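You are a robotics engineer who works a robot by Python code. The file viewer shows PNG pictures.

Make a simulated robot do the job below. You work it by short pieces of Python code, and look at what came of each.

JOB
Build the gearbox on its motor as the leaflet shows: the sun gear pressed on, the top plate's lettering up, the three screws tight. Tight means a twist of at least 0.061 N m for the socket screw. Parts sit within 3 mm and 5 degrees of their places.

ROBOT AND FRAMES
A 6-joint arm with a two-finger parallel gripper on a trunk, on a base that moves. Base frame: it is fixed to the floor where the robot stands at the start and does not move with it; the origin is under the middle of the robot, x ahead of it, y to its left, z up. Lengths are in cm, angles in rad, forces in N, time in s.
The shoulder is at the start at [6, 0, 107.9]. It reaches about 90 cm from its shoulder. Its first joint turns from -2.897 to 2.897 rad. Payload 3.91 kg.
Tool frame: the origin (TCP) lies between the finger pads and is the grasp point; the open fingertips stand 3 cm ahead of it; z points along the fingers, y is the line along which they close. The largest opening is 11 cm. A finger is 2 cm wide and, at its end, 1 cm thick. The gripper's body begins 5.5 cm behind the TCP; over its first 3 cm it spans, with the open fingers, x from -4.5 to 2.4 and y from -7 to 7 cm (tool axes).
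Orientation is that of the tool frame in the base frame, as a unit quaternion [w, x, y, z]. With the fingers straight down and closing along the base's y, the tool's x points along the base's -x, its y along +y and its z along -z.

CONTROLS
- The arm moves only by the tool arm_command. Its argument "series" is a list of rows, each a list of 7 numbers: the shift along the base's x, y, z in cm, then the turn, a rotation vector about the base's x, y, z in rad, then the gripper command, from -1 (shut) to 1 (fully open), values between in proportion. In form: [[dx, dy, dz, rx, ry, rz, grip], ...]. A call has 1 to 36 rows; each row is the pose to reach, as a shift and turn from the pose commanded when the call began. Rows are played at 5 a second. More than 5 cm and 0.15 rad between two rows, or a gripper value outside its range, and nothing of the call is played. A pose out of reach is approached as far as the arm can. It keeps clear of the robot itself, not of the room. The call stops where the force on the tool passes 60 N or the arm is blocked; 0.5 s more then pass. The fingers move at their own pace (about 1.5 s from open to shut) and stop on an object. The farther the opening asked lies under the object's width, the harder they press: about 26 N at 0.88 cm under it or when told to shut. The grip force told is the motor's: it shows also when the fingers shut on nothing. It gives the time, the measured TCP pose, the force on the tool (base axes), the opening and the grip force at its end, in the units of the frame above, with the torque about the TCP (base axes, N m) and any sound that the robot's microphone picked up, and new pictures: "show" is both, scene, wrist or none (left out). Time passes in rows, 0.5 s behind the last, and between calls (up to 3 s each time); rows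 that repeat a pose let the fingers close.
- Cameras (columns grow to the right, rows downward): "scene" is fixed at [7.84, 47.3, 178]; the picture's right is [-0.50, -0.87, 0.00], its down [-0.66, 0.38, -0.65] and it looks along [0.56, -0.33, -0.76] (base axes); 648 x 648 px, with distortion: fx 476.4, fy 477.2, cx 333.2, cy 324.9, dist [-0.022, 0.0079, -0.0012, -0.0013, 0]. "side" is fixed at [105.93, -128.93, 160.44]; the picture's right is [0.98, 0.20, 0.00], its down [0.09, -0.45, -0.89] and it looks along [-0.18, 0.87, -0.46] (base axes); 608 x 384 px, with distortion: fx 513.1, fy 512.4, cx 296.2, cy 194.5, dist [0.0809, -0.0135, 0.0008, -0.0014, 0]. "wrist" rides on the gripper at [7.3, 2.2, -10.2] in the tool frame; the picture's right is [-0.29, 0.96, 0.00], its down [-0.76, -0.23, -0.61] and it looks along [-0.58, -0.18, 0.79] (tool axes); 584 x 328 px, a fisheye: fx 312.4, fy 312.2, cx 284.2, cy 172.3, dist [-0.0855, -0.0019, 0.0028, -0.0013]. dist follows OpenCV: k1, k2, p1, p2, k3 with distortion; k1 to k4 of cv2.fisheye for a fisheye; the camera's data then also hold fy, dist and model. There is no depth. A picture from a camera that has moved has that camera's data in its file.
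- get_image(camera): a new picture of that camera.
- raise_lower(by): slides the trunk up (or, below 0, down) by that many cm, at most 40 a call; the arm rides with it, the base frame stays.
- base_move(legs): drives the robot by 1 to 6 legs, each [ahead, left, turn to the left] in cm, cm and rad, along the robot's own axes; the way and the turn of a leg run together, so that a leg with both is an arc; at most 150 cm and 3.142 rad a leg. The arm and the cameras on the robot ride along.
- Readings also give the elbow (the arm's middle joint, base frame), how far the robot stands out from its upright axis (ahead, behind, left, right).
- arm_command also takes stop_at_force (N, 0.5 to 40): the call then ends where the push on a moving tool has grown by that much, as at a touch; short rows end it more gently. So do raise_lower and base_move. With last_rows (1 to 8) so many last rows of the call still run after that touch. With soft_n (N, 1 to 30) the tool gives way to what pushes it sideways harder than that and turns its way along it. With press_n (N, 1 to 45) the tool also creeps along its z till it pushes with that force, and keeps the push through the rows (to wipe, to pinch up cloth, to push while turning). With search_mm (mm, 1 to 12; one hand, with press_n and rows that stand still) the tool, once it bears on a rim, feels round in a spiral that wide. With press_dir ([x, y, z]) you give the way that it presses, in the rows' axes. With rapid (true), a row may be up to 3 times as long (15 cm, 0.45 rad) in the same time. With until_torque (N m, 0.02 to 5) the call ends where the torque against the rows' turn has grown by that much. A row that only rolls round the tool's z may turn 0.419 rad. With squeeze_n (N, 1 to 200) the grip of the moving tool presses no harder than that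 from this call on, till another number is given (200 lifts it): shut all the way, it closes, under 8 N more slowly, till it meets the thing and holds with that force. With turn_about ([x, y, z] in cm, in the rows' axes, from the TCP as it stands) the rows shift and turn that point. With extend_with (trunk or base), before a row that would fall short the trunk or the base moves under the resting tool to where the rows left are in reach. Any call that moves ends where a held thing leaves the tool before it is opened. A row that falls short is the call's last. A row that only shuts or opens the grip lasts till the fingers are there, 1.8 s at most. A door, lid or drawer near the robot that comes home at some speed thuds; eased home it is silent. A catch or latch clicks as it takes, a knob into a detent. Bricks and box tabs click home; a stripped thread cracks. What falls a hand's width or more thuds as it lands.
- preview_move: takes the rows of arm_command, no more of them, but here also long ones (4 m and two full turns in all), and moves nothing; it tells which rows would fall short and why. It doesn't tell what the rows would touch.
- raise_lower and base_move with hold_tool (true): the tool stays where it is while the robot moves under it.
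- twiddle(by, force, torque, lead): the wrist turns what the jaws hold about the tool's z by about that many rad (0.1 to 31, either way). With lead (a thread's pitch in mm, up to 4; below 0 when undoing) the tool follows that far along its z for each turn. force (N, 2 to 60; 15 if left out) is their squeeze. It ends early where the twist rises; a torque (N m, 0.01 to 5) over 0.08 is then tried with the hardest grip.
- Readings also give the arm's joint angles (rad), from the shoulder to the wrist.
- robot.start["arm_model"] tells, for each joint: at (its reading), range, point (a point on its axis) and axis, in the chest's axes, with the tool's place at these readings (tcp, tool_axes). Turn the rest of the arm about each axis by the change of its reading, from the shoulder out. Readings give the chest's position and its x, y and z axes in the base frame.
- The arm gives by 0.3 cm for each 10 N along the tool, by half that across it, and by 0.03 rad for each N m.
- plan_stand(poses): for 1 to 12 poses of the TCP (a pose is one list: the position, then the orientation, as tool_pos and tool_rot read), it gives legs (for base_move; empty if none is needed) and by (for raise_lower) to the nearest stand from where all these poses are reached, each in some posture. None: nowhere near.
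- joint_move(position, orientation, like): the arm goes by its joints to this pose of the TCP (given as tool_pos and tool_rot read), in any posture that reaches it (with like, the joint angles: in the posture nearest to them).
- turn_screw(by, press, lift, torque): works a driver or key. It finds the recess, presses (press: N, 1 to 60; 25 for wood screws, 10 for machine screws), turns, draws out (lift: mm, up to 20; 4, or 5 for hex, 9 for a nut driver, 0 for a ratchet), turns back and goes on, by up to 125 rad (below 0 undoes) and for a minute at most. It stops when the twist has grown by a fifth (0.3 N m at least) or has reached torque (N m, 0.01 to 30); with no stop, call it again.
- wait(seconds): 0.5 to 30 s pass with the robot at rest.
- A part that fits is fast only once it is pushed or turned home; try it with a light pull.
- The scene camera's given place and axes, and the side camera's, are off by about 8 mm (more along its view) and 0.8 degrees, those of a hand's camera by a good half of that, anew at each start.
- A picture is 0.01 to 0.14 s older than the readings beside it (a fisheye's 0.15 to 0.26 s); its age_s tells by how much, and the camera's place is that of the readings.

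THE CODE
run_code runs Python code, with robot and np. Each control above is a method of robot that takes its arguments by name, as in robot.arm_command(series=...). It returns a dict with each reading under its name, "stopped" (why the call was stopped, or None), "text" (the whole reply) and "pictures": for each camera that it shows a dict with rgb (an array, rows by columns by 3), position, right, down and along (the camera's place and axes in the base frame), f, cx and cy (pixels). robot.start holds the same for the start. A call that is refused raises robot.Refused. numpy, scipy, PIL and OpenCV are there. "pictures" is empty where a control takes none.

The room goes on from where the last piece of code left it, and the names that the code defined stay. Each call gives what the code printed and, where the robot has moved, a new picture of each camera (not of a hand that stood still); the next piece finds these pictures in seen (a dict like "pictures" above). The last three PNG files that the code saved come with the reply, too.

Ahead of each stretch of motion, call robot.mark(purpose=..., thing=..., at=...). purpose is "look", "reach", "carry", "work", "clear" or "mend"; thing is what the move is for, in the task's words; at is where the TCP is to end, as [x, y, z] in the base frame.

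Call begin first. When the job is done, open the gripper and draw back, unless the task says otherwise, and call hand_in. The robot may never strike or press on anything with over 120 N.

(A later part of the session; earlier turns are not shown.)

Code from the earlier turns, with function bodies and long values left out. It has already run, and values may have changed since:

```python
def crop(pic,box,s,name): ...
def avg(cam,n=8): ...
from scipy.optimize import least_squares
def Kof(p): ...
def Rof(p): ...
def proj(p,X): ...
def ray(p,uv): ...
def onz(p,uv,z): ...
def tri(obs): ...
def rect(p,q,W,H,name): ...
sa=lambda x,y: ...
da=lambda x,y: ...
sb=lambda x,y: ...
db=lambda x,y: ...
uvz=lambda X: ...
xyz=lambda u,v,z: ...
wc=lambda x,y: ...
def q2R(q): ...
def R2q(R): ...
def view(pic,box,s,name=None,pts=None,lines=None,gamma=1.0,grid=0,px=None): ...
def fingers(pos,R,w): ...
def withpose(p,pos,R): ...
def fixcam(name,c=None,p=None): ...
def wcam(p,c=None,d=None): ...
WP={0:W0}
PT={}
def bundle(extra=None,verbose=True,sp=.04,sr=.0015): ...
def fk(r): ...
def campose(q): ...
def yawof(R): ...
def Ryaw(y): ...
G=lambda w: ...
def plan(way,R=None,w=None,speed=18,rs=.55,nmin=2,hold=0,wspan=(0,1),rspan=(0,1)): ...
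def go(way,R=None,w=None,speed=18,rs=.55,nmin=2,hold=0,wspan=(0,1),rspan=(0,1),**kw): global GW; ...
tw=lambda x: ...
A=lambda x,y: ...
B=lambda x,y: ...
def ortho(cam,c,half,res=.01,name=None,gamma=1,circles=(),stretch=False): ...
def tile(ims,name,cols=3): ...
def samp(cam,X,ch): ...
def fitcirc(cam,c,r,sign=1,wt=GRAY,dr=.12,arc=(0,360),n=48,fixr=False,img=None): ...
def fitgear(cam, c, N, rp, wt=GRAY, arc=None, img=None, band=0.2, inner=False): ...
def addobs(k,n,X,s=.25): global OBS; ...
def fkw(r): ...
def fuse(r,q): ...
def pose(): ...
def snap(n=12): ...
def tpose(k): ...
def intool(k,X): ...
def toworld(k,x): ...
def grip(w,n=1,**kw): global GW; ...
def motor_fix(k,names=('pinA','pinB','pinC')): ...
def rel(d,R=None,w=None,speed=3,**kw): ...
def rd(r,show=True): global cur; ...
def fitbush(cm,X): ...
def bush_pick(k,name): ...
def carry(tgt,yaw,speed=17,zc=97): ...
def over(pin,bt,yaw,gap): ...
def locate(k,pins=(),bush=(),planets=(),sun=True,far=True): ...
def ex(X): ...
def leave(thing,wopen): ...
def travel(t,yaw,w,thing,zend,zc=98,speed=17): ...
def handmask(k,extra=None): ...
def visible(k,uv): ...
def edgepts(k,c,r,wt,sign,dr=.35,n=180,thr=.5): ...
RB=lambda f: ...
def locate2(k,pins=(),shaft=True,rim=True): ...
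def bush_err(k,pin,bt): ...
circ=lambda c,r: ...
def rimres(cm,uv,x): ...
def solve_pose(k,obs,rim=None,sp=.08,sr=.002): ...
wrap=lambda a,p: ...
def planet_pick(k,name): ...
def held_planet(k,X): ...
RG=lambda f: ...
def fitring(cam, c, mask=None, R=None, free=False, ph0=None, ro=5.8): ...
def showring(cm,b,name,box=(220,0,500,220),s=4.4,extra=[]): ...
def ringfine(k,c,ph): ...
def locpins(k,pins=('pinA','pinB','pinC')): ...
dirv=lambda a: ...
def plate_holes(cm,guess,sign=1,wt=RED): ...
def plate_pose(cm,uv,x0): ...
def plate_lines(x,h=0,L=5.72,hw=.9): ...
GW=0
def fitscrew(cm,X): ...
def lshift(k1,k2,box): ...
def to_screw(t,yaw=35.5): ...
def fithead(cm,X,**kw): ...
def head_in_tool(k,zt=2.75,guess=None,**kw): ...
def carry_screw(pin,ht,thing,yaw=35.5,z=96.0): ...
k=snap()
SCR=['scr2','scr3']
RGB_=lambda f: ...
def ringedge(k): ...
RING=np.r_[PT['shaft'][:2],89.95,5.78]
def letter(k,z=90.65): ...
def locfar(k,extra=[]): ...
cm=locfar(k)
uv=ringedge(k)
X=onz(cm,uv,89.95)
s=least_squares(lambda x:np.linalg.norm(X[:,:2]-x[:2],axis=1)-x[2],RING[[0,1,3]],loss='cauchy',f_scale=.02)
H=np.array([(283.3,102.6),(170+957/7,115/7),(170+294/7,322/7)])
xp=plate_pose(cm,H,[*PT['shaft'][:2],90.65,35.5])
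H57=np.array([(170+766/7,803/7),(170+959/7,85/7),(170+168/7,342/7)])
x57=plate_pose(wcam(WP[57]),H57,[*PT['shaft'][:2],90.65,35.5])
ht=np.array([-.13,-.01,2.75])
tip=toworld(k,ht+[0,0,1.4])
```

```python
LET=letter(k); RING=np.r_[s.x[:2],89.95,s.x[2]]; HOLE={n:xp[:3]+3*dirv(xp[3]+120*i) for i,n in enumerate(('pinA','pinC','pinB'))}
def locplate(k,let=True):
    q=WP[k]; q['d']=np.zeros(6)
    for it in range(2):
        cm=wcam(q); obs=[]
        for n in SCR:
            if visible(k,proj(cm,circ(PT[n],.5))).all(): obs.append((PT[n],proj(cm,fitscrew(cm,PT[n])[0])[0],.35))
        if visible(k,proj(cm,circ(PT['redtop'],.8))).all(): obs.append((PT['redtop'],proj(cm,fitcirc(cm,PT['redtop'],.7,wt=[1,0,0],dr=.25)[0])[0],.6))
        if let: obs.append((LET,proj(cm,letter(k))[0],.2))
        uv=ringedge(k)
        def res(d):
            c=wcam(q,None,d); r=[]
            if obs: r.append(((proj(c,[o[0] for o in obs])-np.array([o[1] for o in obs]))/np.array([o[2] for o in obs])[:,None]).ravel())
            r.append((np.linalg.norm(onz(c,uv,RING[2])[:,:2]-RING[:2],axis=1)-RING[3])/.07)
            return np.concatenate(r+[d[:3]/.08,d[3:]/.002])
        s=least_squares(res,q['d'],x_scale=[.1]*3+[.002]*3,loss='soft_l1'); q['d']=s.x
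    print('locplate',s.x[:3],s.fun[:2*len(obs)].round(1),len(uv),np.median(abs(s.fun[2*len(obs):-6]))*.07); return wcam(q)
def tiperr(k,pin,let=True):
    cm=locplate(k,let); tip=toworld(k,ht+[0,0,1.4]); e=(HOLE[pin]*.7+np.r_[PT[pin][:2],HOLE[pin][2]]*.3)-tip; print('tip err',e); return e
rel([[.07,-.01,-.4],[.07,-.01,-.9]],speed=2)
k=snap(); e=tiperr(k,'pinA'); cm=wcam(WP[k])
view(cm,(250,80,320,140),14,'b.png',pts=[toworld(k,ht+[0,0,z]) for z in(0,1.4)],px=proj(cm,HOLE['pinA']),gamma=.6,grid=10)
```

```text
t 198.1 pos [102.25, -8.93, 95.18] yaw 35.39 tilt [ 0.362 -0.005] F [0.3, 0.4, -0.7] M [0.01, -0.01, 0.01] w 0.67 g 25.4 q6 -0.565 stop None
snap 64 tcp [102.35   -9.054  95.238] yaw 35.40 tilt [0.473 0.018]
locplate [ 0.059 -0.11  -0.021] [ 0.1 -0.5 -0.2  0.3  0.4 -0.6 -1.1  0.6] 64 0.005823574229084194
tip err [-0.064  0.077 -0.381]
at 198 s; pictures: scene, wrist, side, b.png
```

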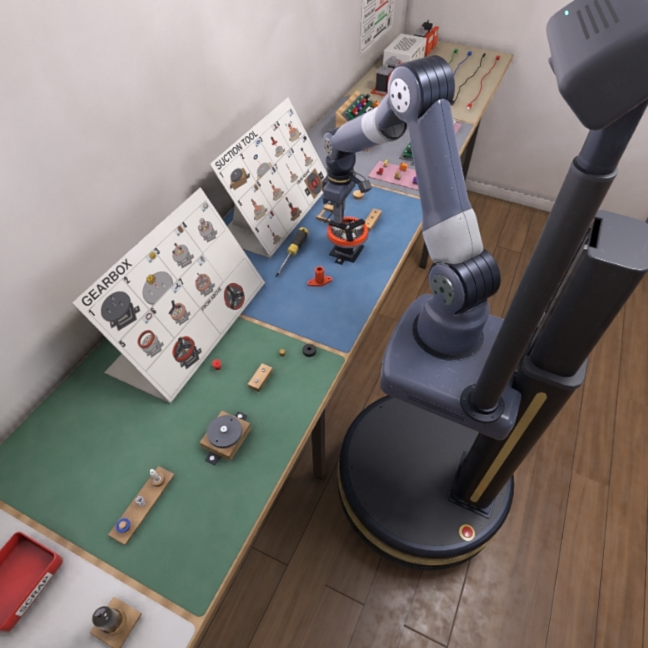

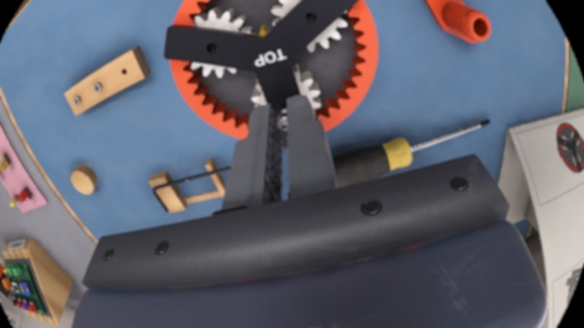

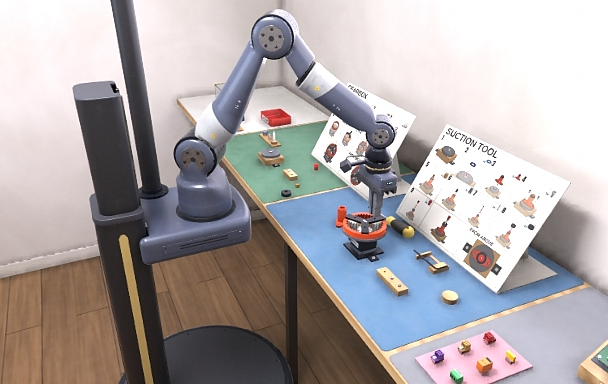

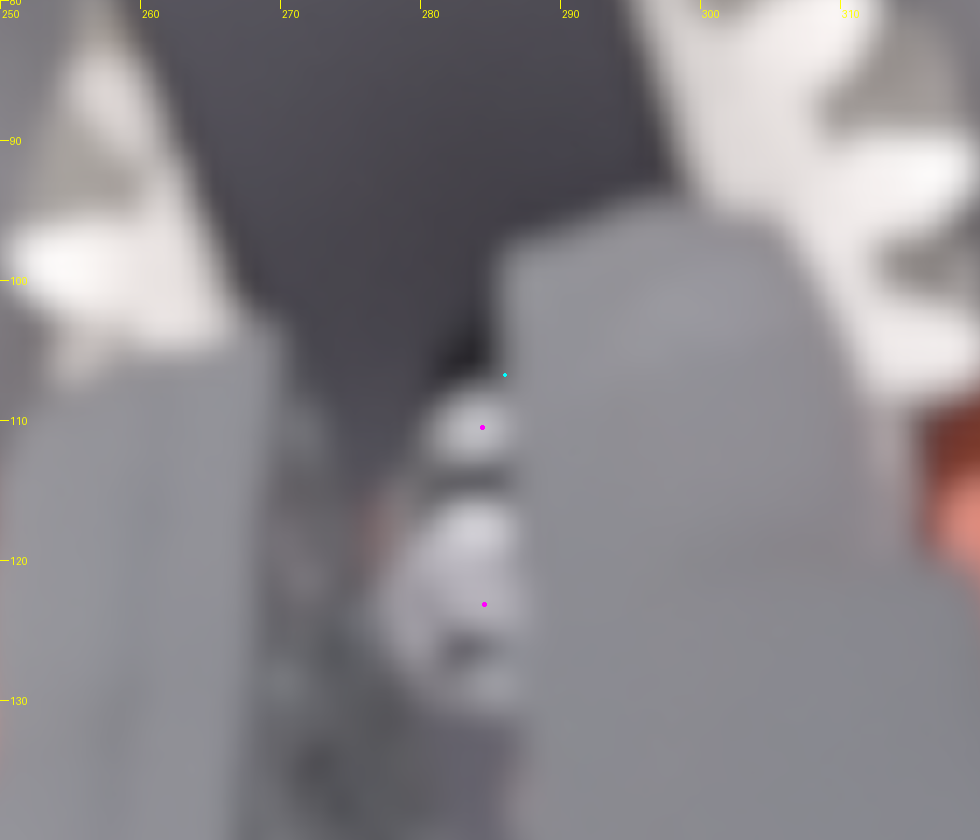

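```python
def nudge(d,n=2):
    return rd(robot.arm_command(series=[[float(d[0]*(i+1)/n),float(d[1]*(i+1)/n),float(d[2]*(i+1)/n),0,0,0,G(GW)] for i in range(n)]))
nudge([e[0]*.75,e[1]*.75,-.2])
k=snap(); e=tiperr(k,'pinA'); cm=wcam(WP[k])
if np.hypot(*e[:2])<.06:
    rel([[e[0]*.3,e[1]*.3,-.1],[e[0]*.3,e[1]*.3,e[2]-.8]],speed=.8,stop_at_force=2)
    k=snap(); e=tiperr(k,'pinA'); cm=wcam(WP[k])
view(cm,(250,80,320,140),14,'b.png',pts=[toworld(k,ht+[0,0,z]) for z in(0,1.4)],px=proj(cm,HOLE['pinA']),gamma=.6,grid=10)
```

```text
t 198.9 pos [102.22, -9.05, 94.9] yaw 35.39 tilt [ 0.362 -0.005] F [-0.2, -0.2, -0.1] M [-0.01, 0.0, 0.0] w 0.67 g 25.9 q6 -0.565 stop None
snap 65 tcp [102.33   -9.097  95.017] yaw 35.42 tilt [0.408 0.005]
locplate [0.117 0.    0.021] [-0.3 -0.1 -0.1 -0.1  0.3 -0.5 -0.8  0.6] 64 0.005199368257467807
tip err [-0.097  0.011 -0.203]
at 199 s; pictures: scene, wrist, side, b.png
```

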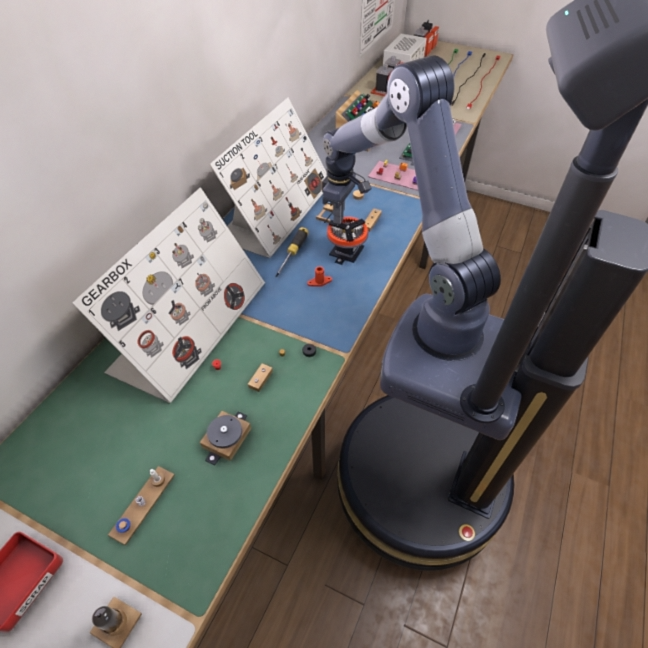

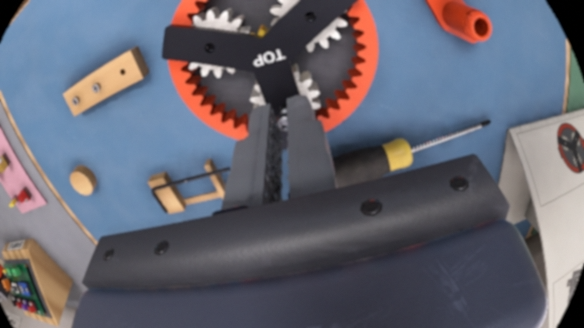

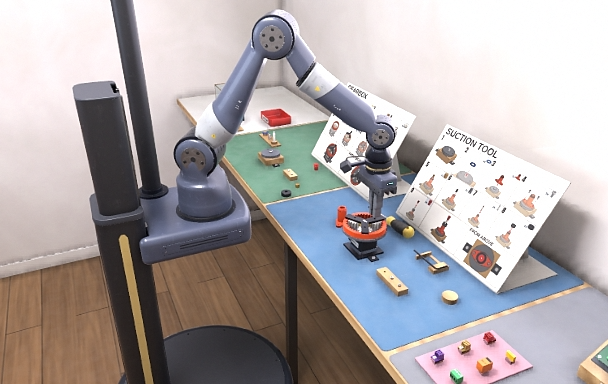

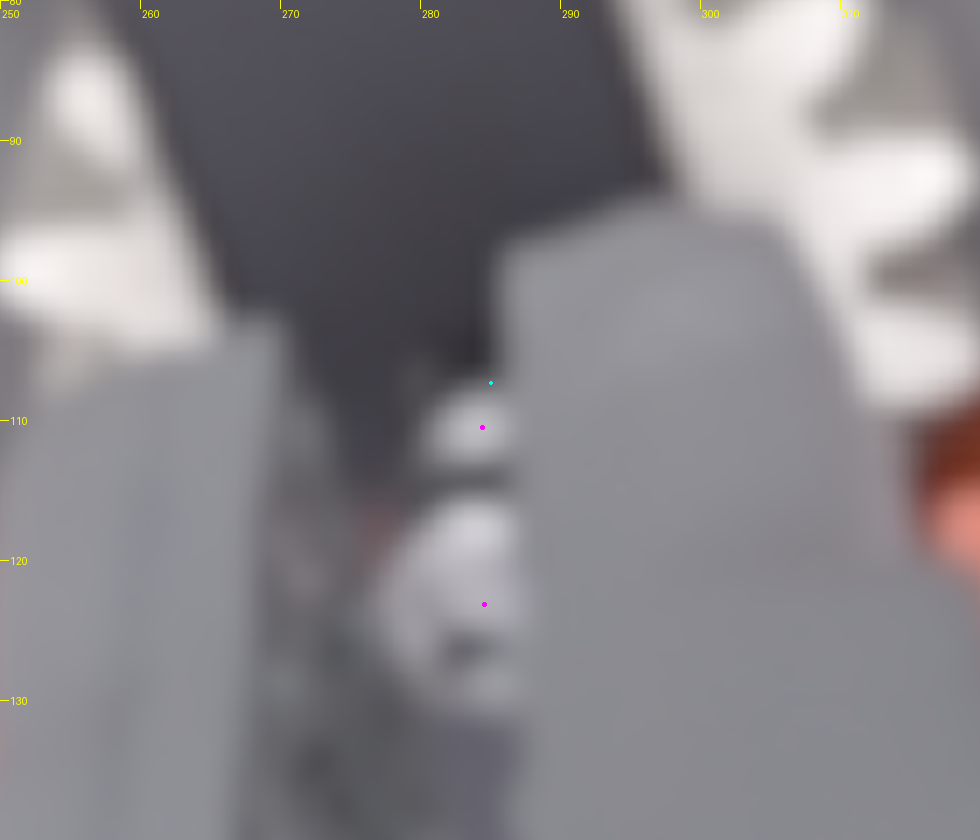

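```python
rel([[-.09,.01,-.06],[-.09,.01,e[2]-.8]],speed=.8,stop_at_force=2)
k=snap(); e=tiperr(k,'pinA'); cm=wcam(WP[k])
view(cm,(250,80,320,140),14,'b.png',pts=[toworld(k,ht+[0,0,z]) for z in(0,1.4)],px=proj(cm,HOLE['pinA']),gamma=.6,grid=10)
```

```text
t 201.0 pos [102.34, -9.04, 94.32] yaw 35.38 tilt [0.218 0.07 ] F [0.1, 2.4, -1.2] M [0.02, 0.02, 0.04] w 0.67 g 26.2 q6 -0.567 stop stopped in row 8: the force on the tool changed by as much as was asked; the commanded pose now lies on the row's line, as far along as the tool got
snap 66 tcp [102.321  -9.121  94.326] yaw 35.36 tilt [0.332 0.102]
locplate [ 0.047 -0.002 -0.03 ] [-0.3 -0.1  0.   0.6  0.3 -0.6 -1.4  0.5] 64 0.007014717643271773
tip err [-0.015  0.031  0.54 ]
at 201 s; pictures: scene, wrist, side, b.png
```

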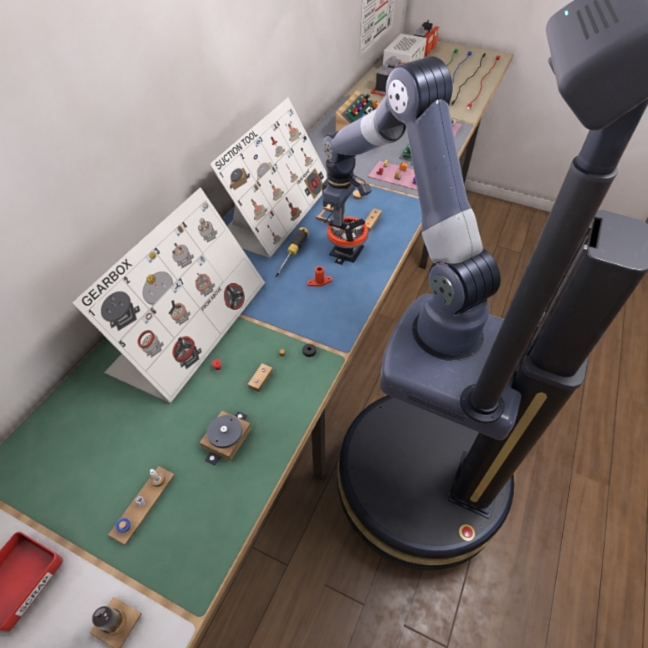

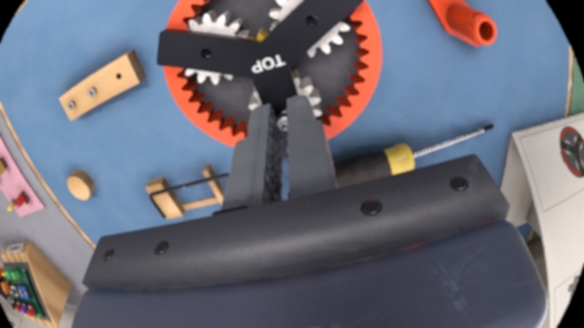

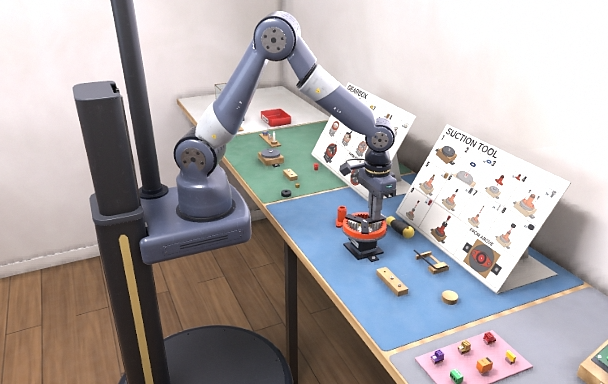

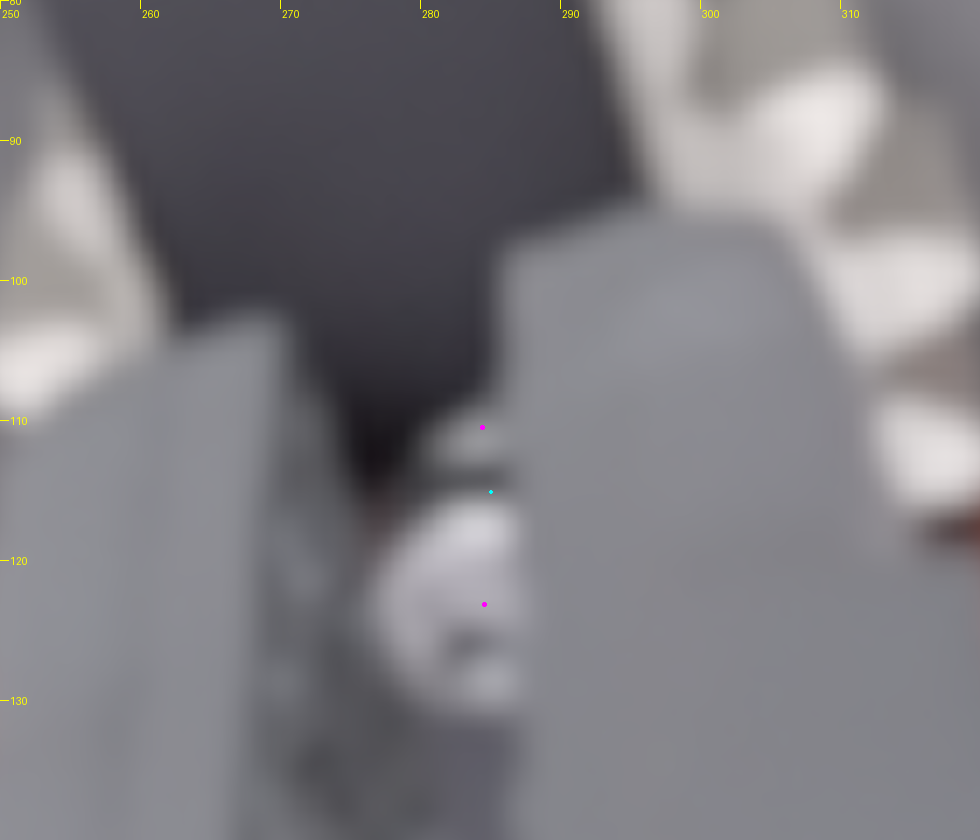

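```python
def start_thread(k,e,ang=3.05,pn=3):
    p,R=tpose(k); off=R.apply(ht+[0,0,.5]); n=int(np.ceil(ang/.145))
    rows=[[float(e[0]),float(e[1]),0,0,0,0,-1]]*2+[[float(e[0]),float(e[1]),0,0,0,-ang*(i+1)/n,-1] for i in range(n)]
    return rd(robot.arm_command(series=rows,press_n=pn,turn_about=[float(v) for v in off]))
robot.mark(purpose='work',thing='first screw',at=[102.49,-9.0,93.85])
start_thread(k,[0,.03])
k=snap(); cm=wcam(WP[k])
view(cm,(130,40,440,220),4,'a.png',pts=[toworld(k,ht)]+[LET],lines=[circ(RING[:3],RING[3])],gamma=.7,grid=20)
```

```text
t 206.2 pos [102.52, -8.92, 94.2] yaw -139.51 tilt [-0.175 -0.187] F [2.2, 0.8, 4.3] M [0.01, -0.02, 0.02] w 0.71 g 25.9 q6 2.496 stop None
snap 67 tcp [102.556  -8.913  94.19 ] yaw -139.58 tilt [-0.207 -0.166]
at 206 s; pictures: scene, wrist, side, a.png
```

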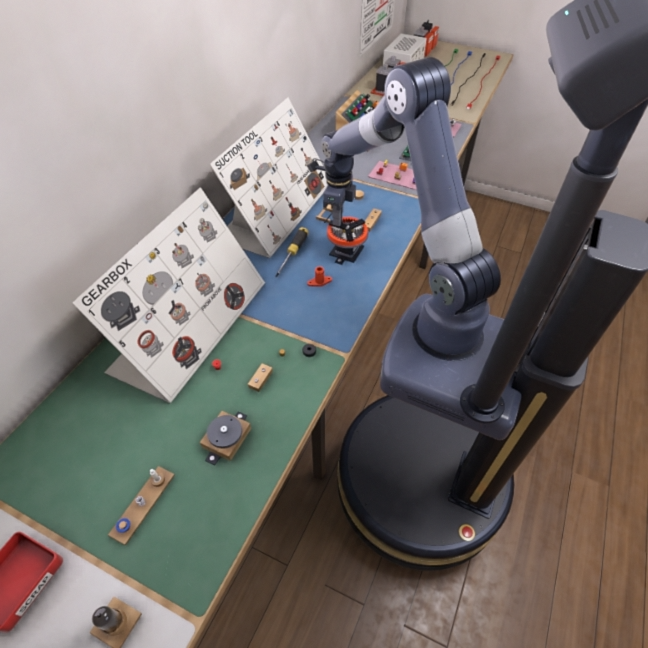

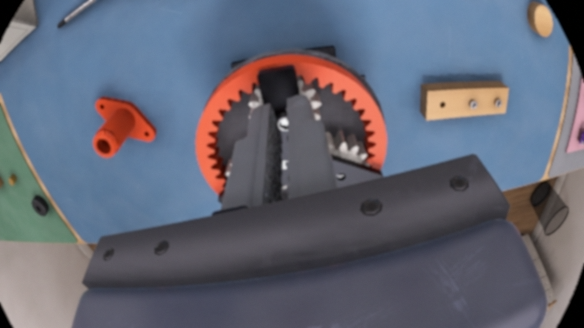

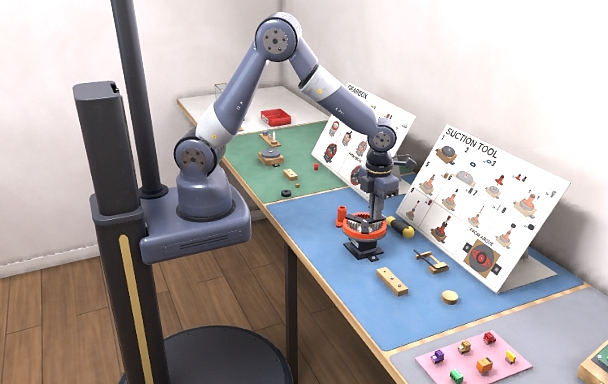

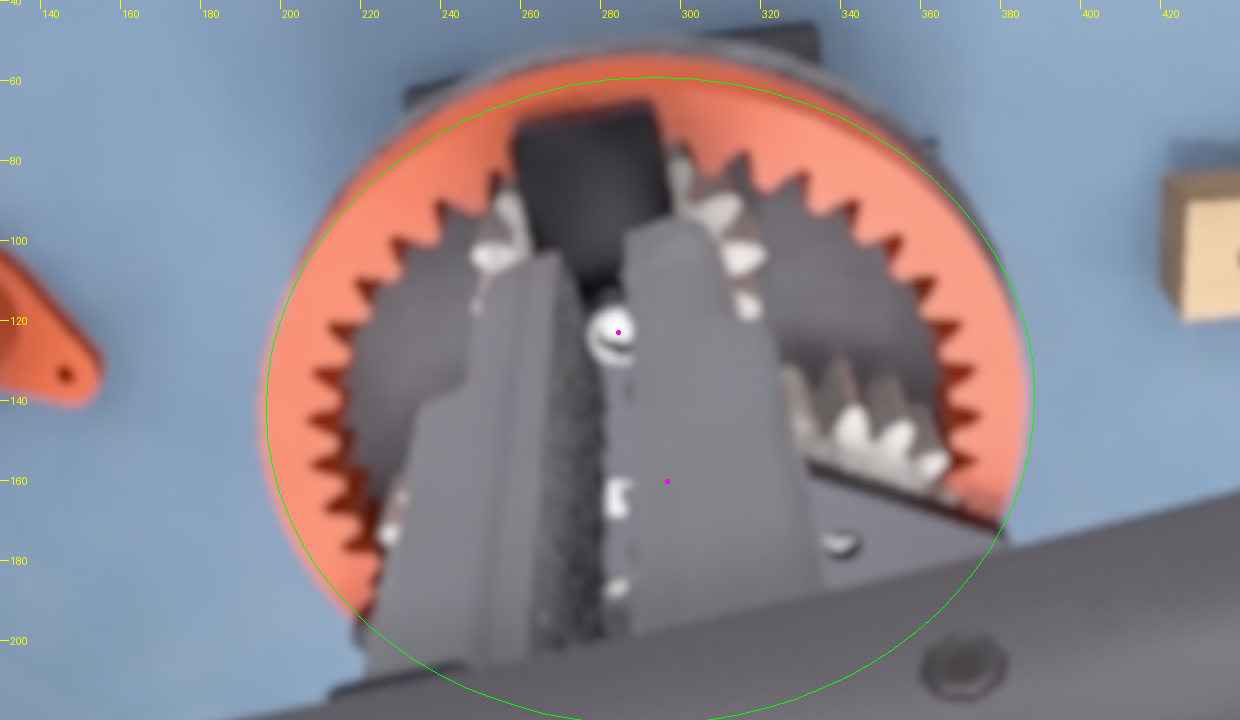

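```python
def windback(k,yaw=35.5,dz=.12):
    global GW
    p,R=tpose(k); off=R.apply([ht[0],ht[1],0]); F=np.array(cur['force']); off[:2]+=F[:2]*.015; off[2]=0
    ang=np.radians((yaw-yawof(R))%360); n=int(np.ceil(ang/.38))
    rows=[[0,0,dz,0,0,0,-1],[0,0,dz,0,0,0,G(1.6)],[off[0],off[1],dz,0,0,0,G(1.6)]]
    rd(robot.arm_command(series=[[float(v) for v in r] for r in rows])); GW=1.6
    ax=-R.apply([0,0,1])
    rows=[[0,0,0,*(ax*ang*(i+1)/n),G(1.6)] for i in range(n)]
    try: return rd(robot.arm_command(series=[[float(v) for v in r] for r in rows]))
    except robot.Refused as ex_:
        print(ex_); n=int(np.ceil(ang/.145)); return rd(robot.arm_command(series=[[0,0,0,0,0,float(ang*(i+1)/n),G(1.6)] for i in range(n)]))
windback(k)
k=snap(); cm=locplate(k); p,R=tpose(k); print(p,'pin in tool',intool(k,np.r_[PT['pinA'][:2],91.4])); h=head_in_tool(k,p[2]-91.42)
view(cm,(240,60,330,150),10,'a.png',pts=[np.r_[PT['pinA'][:2],z] for z in(90.68,91.08,91.5)],gamma=.7,grid=10)
```

```text
t 207.4 pos [102.38, -8.92, 94.35] yaw -139.14 tilt [-0.175 -0.187] F [-0.3, 0.3, 0.6] M [0.0, -0.01, -0.03] w 1.58 g 0.0 q6 2.487 stop None
t 209.7 pos [102.57, -8.84, 94.35] yaw 35.89 tilt [-0.077 -0.507] F [-0.2, 0.1, 0.4] M [-0.02, -0.01, 0.04] w 1.58 g 0.0 q6 -0.559 stop None
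snap 68 tcp [102.56   -8.948  94.357] yaw 35.81 tilt [-0.207 -0.481]
locplate [ 0.024 -0.042  0.005] [ 0.  -0.7 -0.6 -0.4  0.4 -0.  -1.4  0.6] 58 0.00603152378333105
[102.583  -8.99   94.362] pin in tool [0.056 0.054 2.962]
head in tool [-0.002  0.006  2.942] (np.float64(0.4285739525040288), np.float64(0.004138021028582573))
at 210 s; pictures: scene, wrist, side, a.png
```

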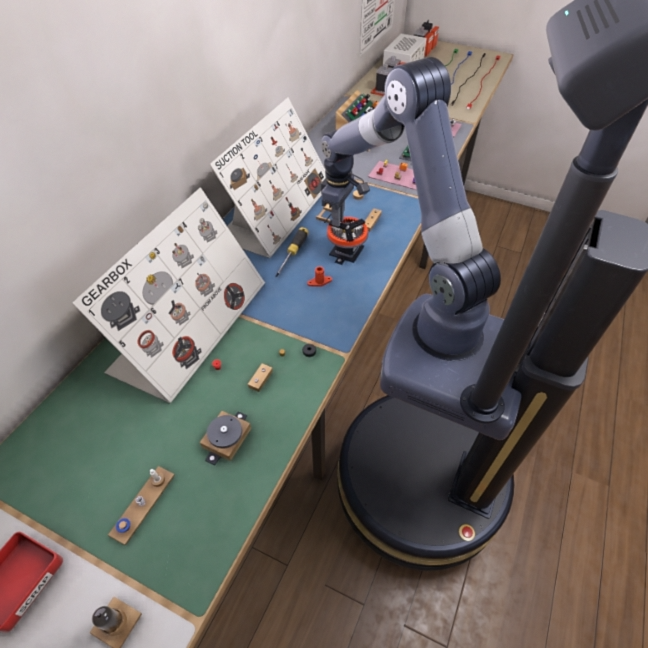

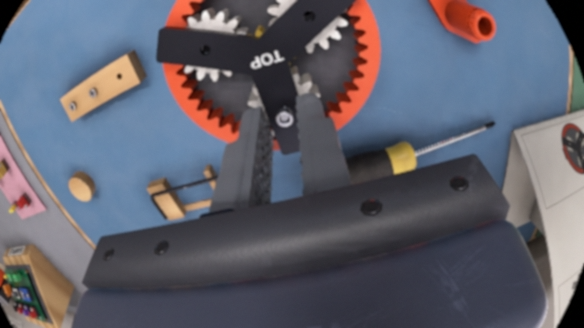

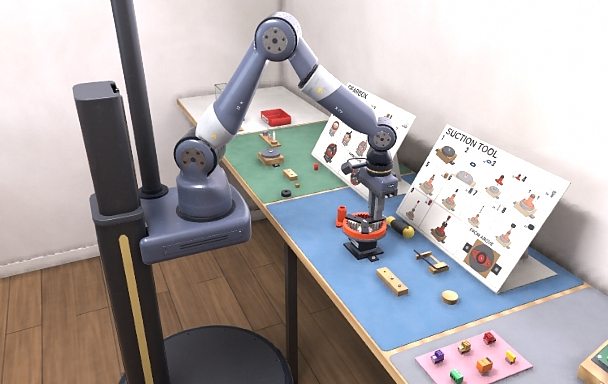

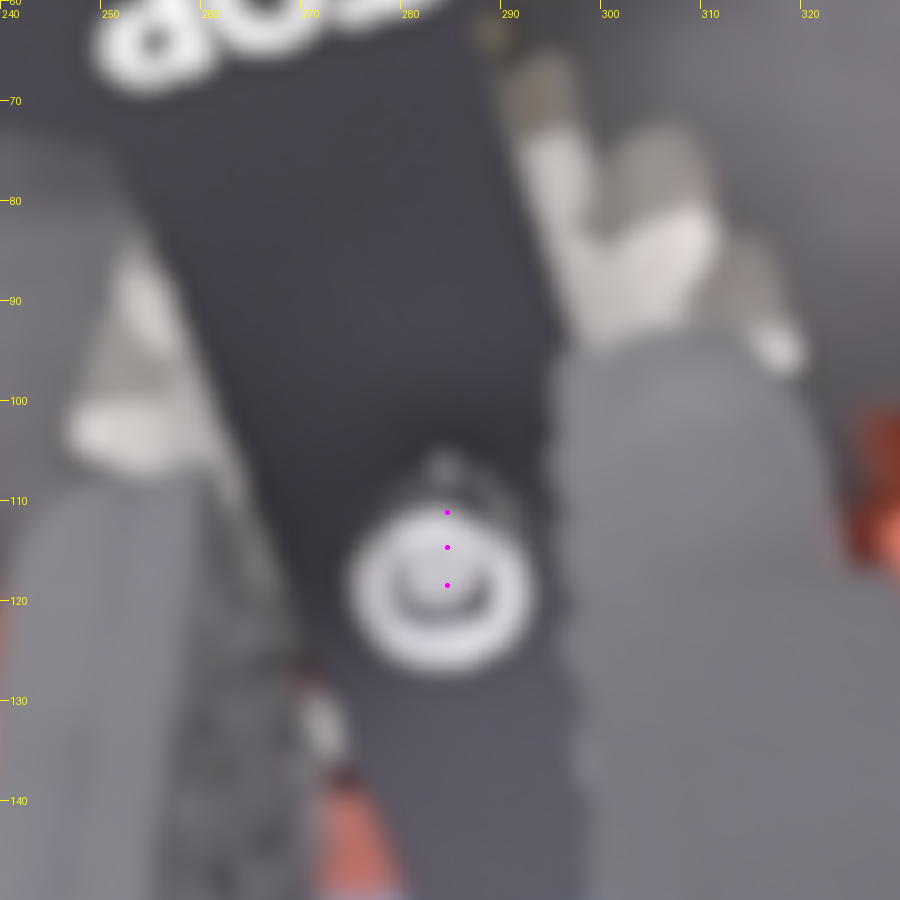

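```python
def head_z(k,pin):
    cm=wcam(WP[k]); zs=np.arange(90.9,91.8,.1); b=fitcirc(cm,np.r_[PT[pin][:2],91.3],.4,-1,[0,0,1],dr=.28); b=fitcirc(cm,b[0],.41,-1,[0,0,1],dr=.12); uv=proj(cm,b[0])[0]
    s=least_squares(lambda z:proj(cm,np.r_[PT[pin][:2],z])[0]-uv,[91.3]); print(pin,'head top z',s.x,'side res px',s.fun,'r',b[1]); return s.x[0]
head_z(k,'pinA')
r=rd(robot.twiddle(by=31,force=15,lead=.7,torque=.07)); GW=r['width']
k=snap(); cm=locplate(k,let=abs(yawof(WP[k]['tR'])-35)<30); p,R=tpose(k); print(p); head_z(k,'pinA')
view(cm,(220,50,350,170),8,'a.png',pts=[np.r_[PT['pinA'][:2],z] for z in(90.68,91.08,91.5)],gamma=.7,grid=10)
```

```text
pinA head top z [91.554] side res px [ 0.595 -0.001] r 0.4323413835001032
t 272.7 pos [102.4, -8.94, 94.24] yaw -145.70 tilt [0.227 0.43 ] F [0.0, -0.4, -0.1] M [0.03, -0.02, 0.0] w 1.45 g 0.0 q6 2.588 stop None
    ['mean force: [0.71, -0.22, 0.49]', 'fingers rolled: 28.274', 'strokes: 11']
snap 69 tcp [102.448  -8.983  94.178] yaw -145.75 tilt [0.186 0.525]
locplate [ 0.035 -0.013 -0.006] [-0.5 -0.2 -0.3  0.8 -0.2  0.3] 35 0.009628131281126606
[102.483  -8.995  94.173]
pinA head top z [91.201] side res px [-0.241 -0.002] r 0.41306440120323407
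at 273 s; pictures: scene, wrist, side, a.png
```

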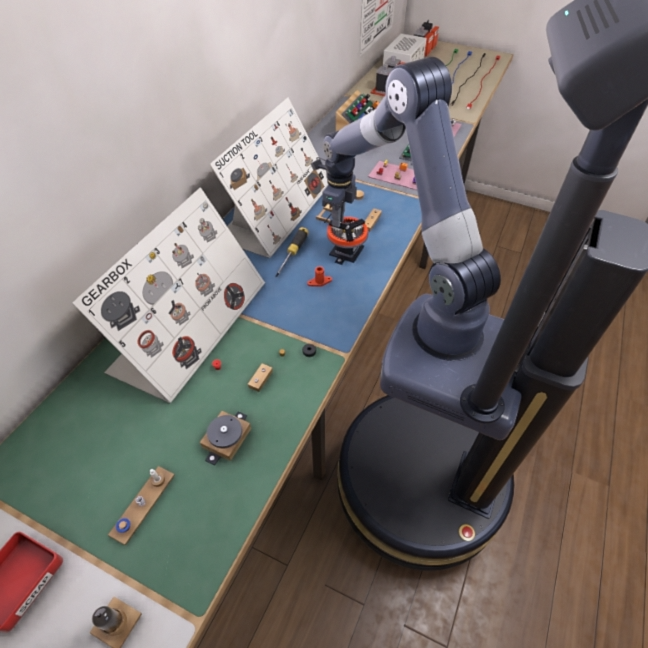

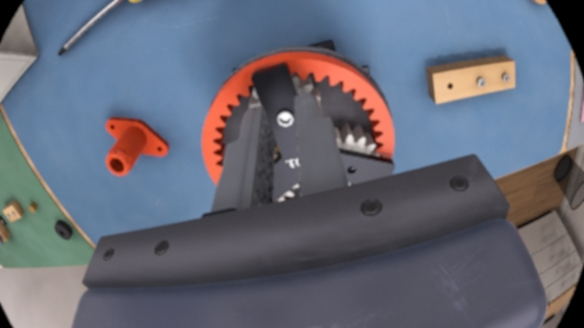

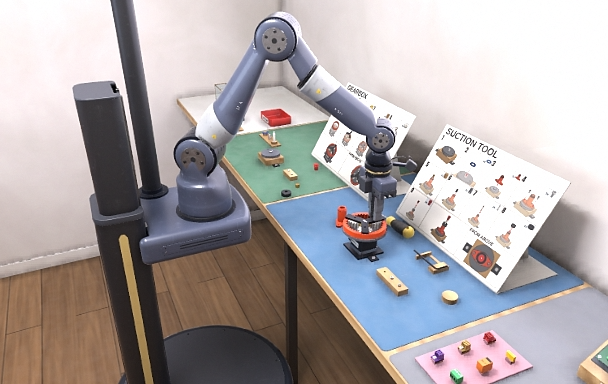

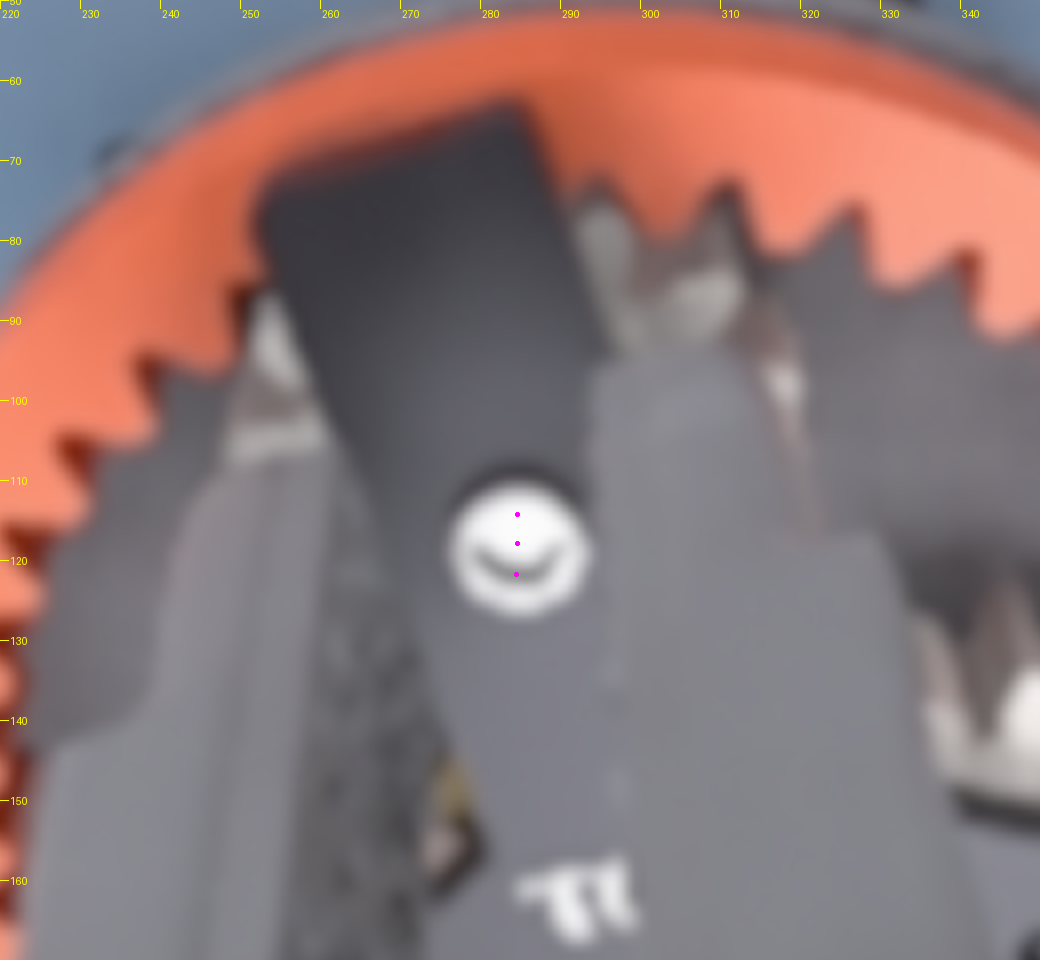

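```python
print(r['text'])
def to_screw(t,yaw):
    p0,_=pose(); e=(t-p0)*[1,1,0]; e/=np.linalg.norm(e)
    return go([p0+[0,0,1.3],p0+e*3+[0,0,2.4],np.r_[(t-e*1.5)[:2],94.8],t+[0,0,2.5],t],yaw,1.8,speed=10,hold=1,wspan=(.35,.8),rspan=(.1,.9))
t=np.r_[PT['scr2'][:2],87.7]; robot.mark(purpose='reach',thing='second screw',at=[float(t[0]),float(t[1]),86.65])
to_screw(t,-54.5)
k=snap(); cm=wcam(WP[k]); p,R=tpose(k); h=head_in_tool(k,p[2]-83.88)
view(cm,(200,20,370,170),6.5,'a.png',pts=[PT[n] for n in('scr1','scr2','scr3')],grid=10)
```

```text
clock: 272.7
tool_pos: [102.4, -8.94, 94.24]
tool_rot: [-0.003, 0.956, 0.295, 0.003]
force: [0.0, -0.4, -0.1]
mean force: [0.71, -0.22, 0.49]
moment: [0.03, -0.02, 0.0]
width: 1.45
grip_force: 0.0
joint angles: [0.552, 0.71, 0.0, 1.511, 0.012, 0.916, 2.588]
elbow: [77.33, -10.4, 137.47]
trunk travel left (down, up): [-51.9, 7.1]
robot x, y, heading: [51.06, -15.01, 0.605]
stands out: [55.6, 29.6, 29.6, 29.9]
chest position: [51.15, -14.92, 107.91]
chest axes: [[0.8237, 0.5671, -0.0007], [-0.5671, 0.8237, 0.0001], [0.0007, 0.0003, 1.0]]
fingers rolled: 28.274
strokes: 11
t 277.9 pos [108.29, -24.64, 87.73] yaw -54.77 tilt [ 0.045 -0.411] F [0.2, 0.3, 0.4] M [0.02, -0.01, 0.04] w 1.74 g 0.1 q6 0.716 stop None
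snap 70 tcp [108.215 -24.673  87.7  ] yaw -54.77 tilt [ 0.058 -0.389]
head in tool [ 0.133 -0.114  3.819] (np.float64(0.38352931659204564), np.float64(0.008063513866047534))
at 278 s; pictures: scene, wrist, side, a.png
```

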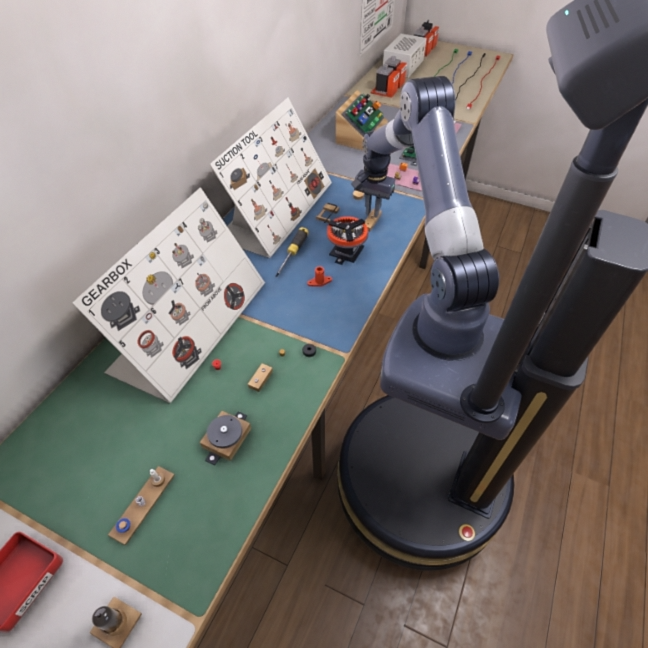

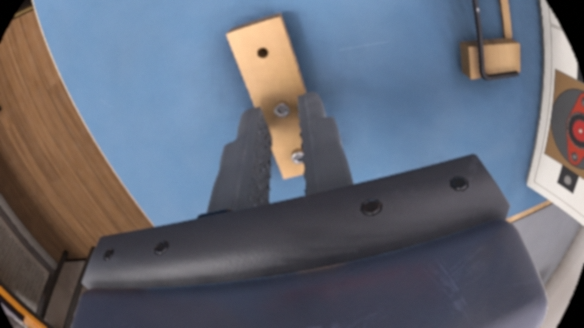

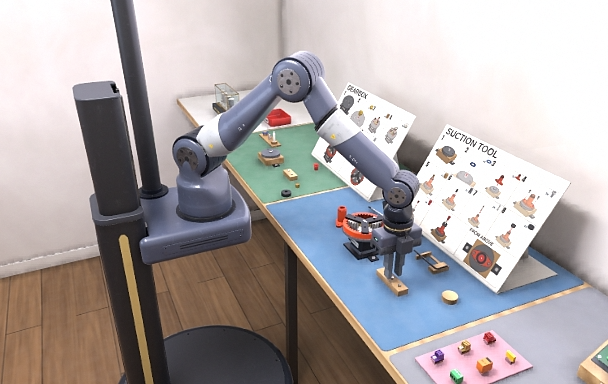

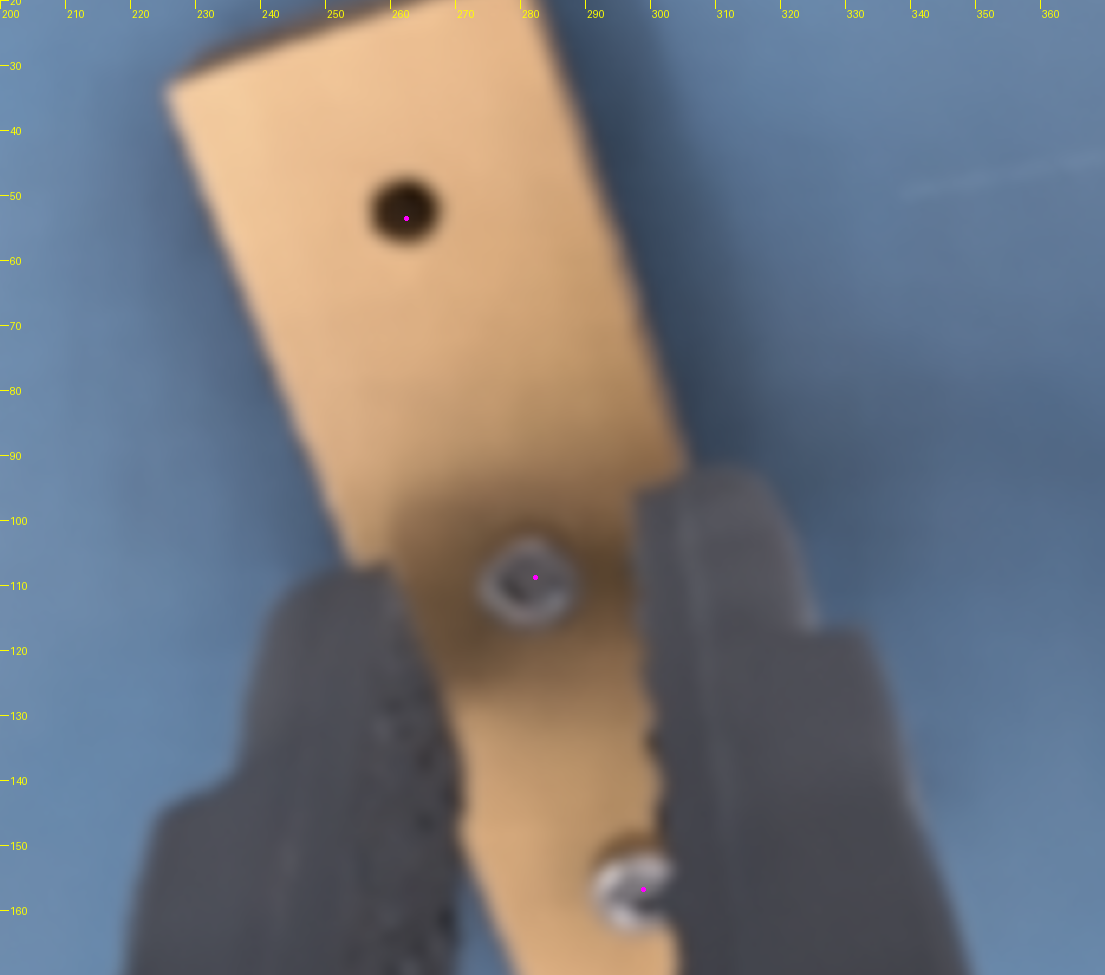

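```python
def fithead(cm,X,**kw): return fitcirc(cm,X,.38,-1,[-.6,0,1],dr=.15,**kw)
def head_in_tool(k,zt=2.75,guess=None,**kw):
    cm=wcam(WP[k]); X=toworld(k,[0,0,zt]) if guess is None else toworld(k,[guess[0],guess[1],zt])
    a=fitcirc(cm,X,.39,-1,[-.6,0,1],dr=.28,**kw); a=fithead(cm,a[0],**kw); t=intool(k,a[0]); print('head in tool',t,a[1:]); return t
def screw_pick(k,h):
    p,R=tpose(k); d=R.apply(h-[0,0,2.75])
    rel([[d[0]*.7,d[1]*.7,-.4],[d[0]*.7,d[1]*.7,d[2]-.3]],speed=1.4,stop_at_force=2.5)
    k=snap(); h=head_in_tool(k)
    if abs(h[1])>.15 or abs(h[0])>.16:
        d=R.apply([h[0],h[1],0]); nudge([d[0]*.7,d[1]*.7,.02],1); k=snap(); h=head_in_tool(k)
    grip(0,2); k=snap(); y=yawof(WP[k]['tR']); h2=head_in_tool(k,guess=h,arc=(y+170,y+370),fixr=True)
    view(wcam(WP[k]),(240,80,330,160),11,'a.png',pts=[toworld(k,[0,0,2.75]),toworld(k,h2)],grid=10,gamma=.7)
    return k,h2
k,h=screw_pick(k,h)
```

```text
t 279.9 pos [107.9, -24.61, 86.64] yaw -54.77 tilt [ 0.045 -0.411] F [0.0, 0.8, 0.3] M [-0.04, 0.01, -0.01] w 1.74 g 0.0 q6 0.716 stop stopped in row 7: the force on the tool changed by as much as was asked; the commanded pose now lies on the row's line, as far along as the tool got
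snap 71 tcp [107.946 -24.628  86.605] yaw -54.77 tilt [ 0.01  -0.361]
head in tool [-0.057  0.125  2.75 ] (np.float64(0.41203435938792804), np.float64(0.008033343838636076))
t 280.6 pos [108.05, -24.7, 86.6] yaw -54.77 tilt [ 0.098 -0.309] F [1.9, 0.4, 1.2] M [0.01, -0.04, 0.0] w 0.74 g 27.2 q6 0.714 stop None
    ['mean force: [0.85, 0.59, 0.99]']
snap 72 tcp [108.054 -24.704  86.587] yaw -54.82 tilt [ 0.109 -0.296]
head in tool [0.036 0.034 2.75 ] (np.float64(0.38), np.float64(0.005534791332830414))
at 281 s; pictures: scene, wrist, side, a.png
```

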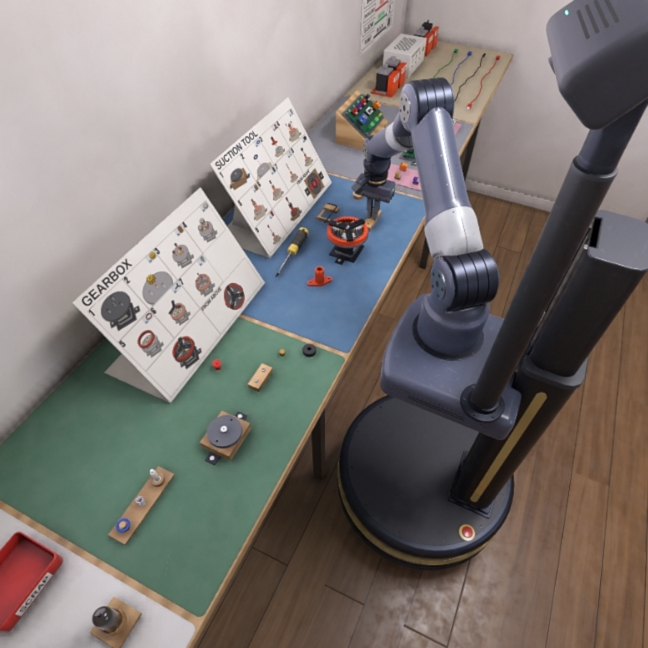

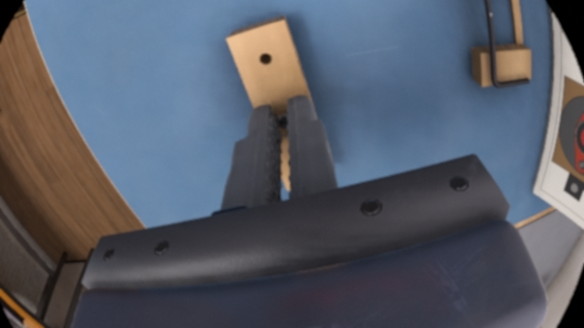

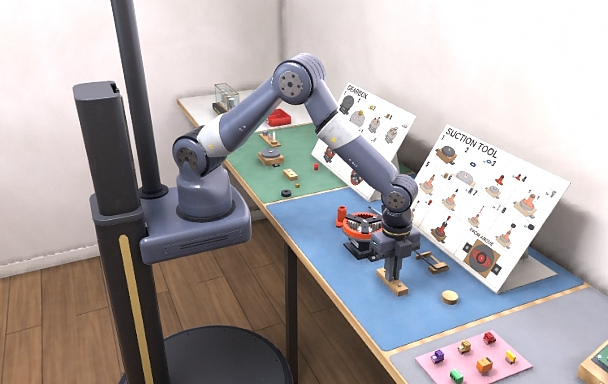

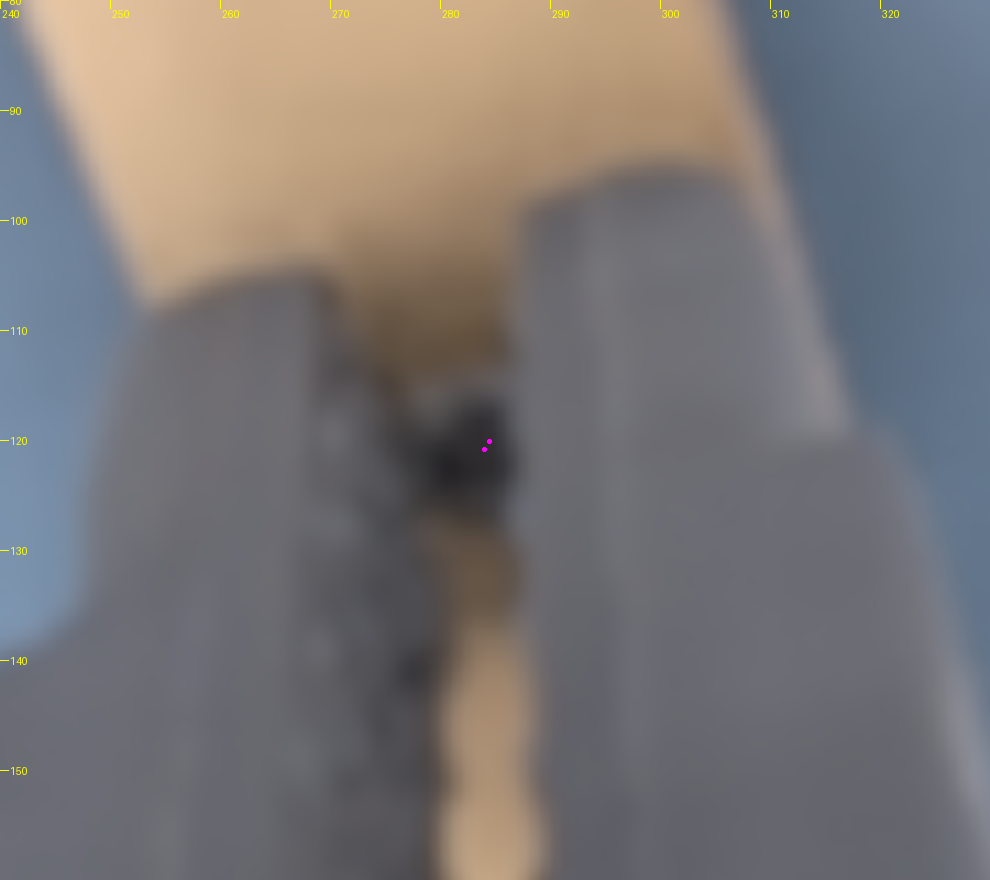

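```python
SCR=['scr3']; ht=np.array([.03,0,2.75]); carry_screw('pinB',ht,'second screw',z=95.8)
k=snap(); cm=locplate(k,let=False)
view(cm,(220,50,410,190),6.5,'a.png',pts=[PT[n]+[0,0,.38] for n in('pinA','pinB','pinC')]+[LET],gamma=.6,grid=10,lines=[plate_lines(np.r_[PT['shaft'][:2],90.68,35.5],L=5.6)])
view(cm,(250,80,320,140),14,'b.png',pts=[toworld(k,ht+[0,0,z]) for z in(0,1.4)],px=proj(cm,PT['pinB']+[0,0,.38]),gamma=.6,grid=10)
e=tiperr(k,'pinB',False)
```

```text
t 287.7 pos [100.22, -13.66, 95.91] yaw 35.89 tilt [-0.183 -0.18 ] F [-0.3, 0.2, 0.1] M [-0.01, 0.0, -0.01] w 0.74 g 25.5 q6 -0.67 stop None
snap 73 tcp [100.229 -13.7    95.802] yaw 35.87 tilt [-0.155 -0.216]
locplate [ 0.051  0.014 -0.065] [ 0.5  0.   0.2 -0. ] 32 0.0035555682337111705
locplate [ 0.051  0.014 -0.065] [ 0.5  0.   0.2 -0. ] 32 0.0035555682337111705
tip err [ 0.089 -0.028 -0.9  ]
at 288 s; pictures: scene, wrist, side, a.png, b.png
```

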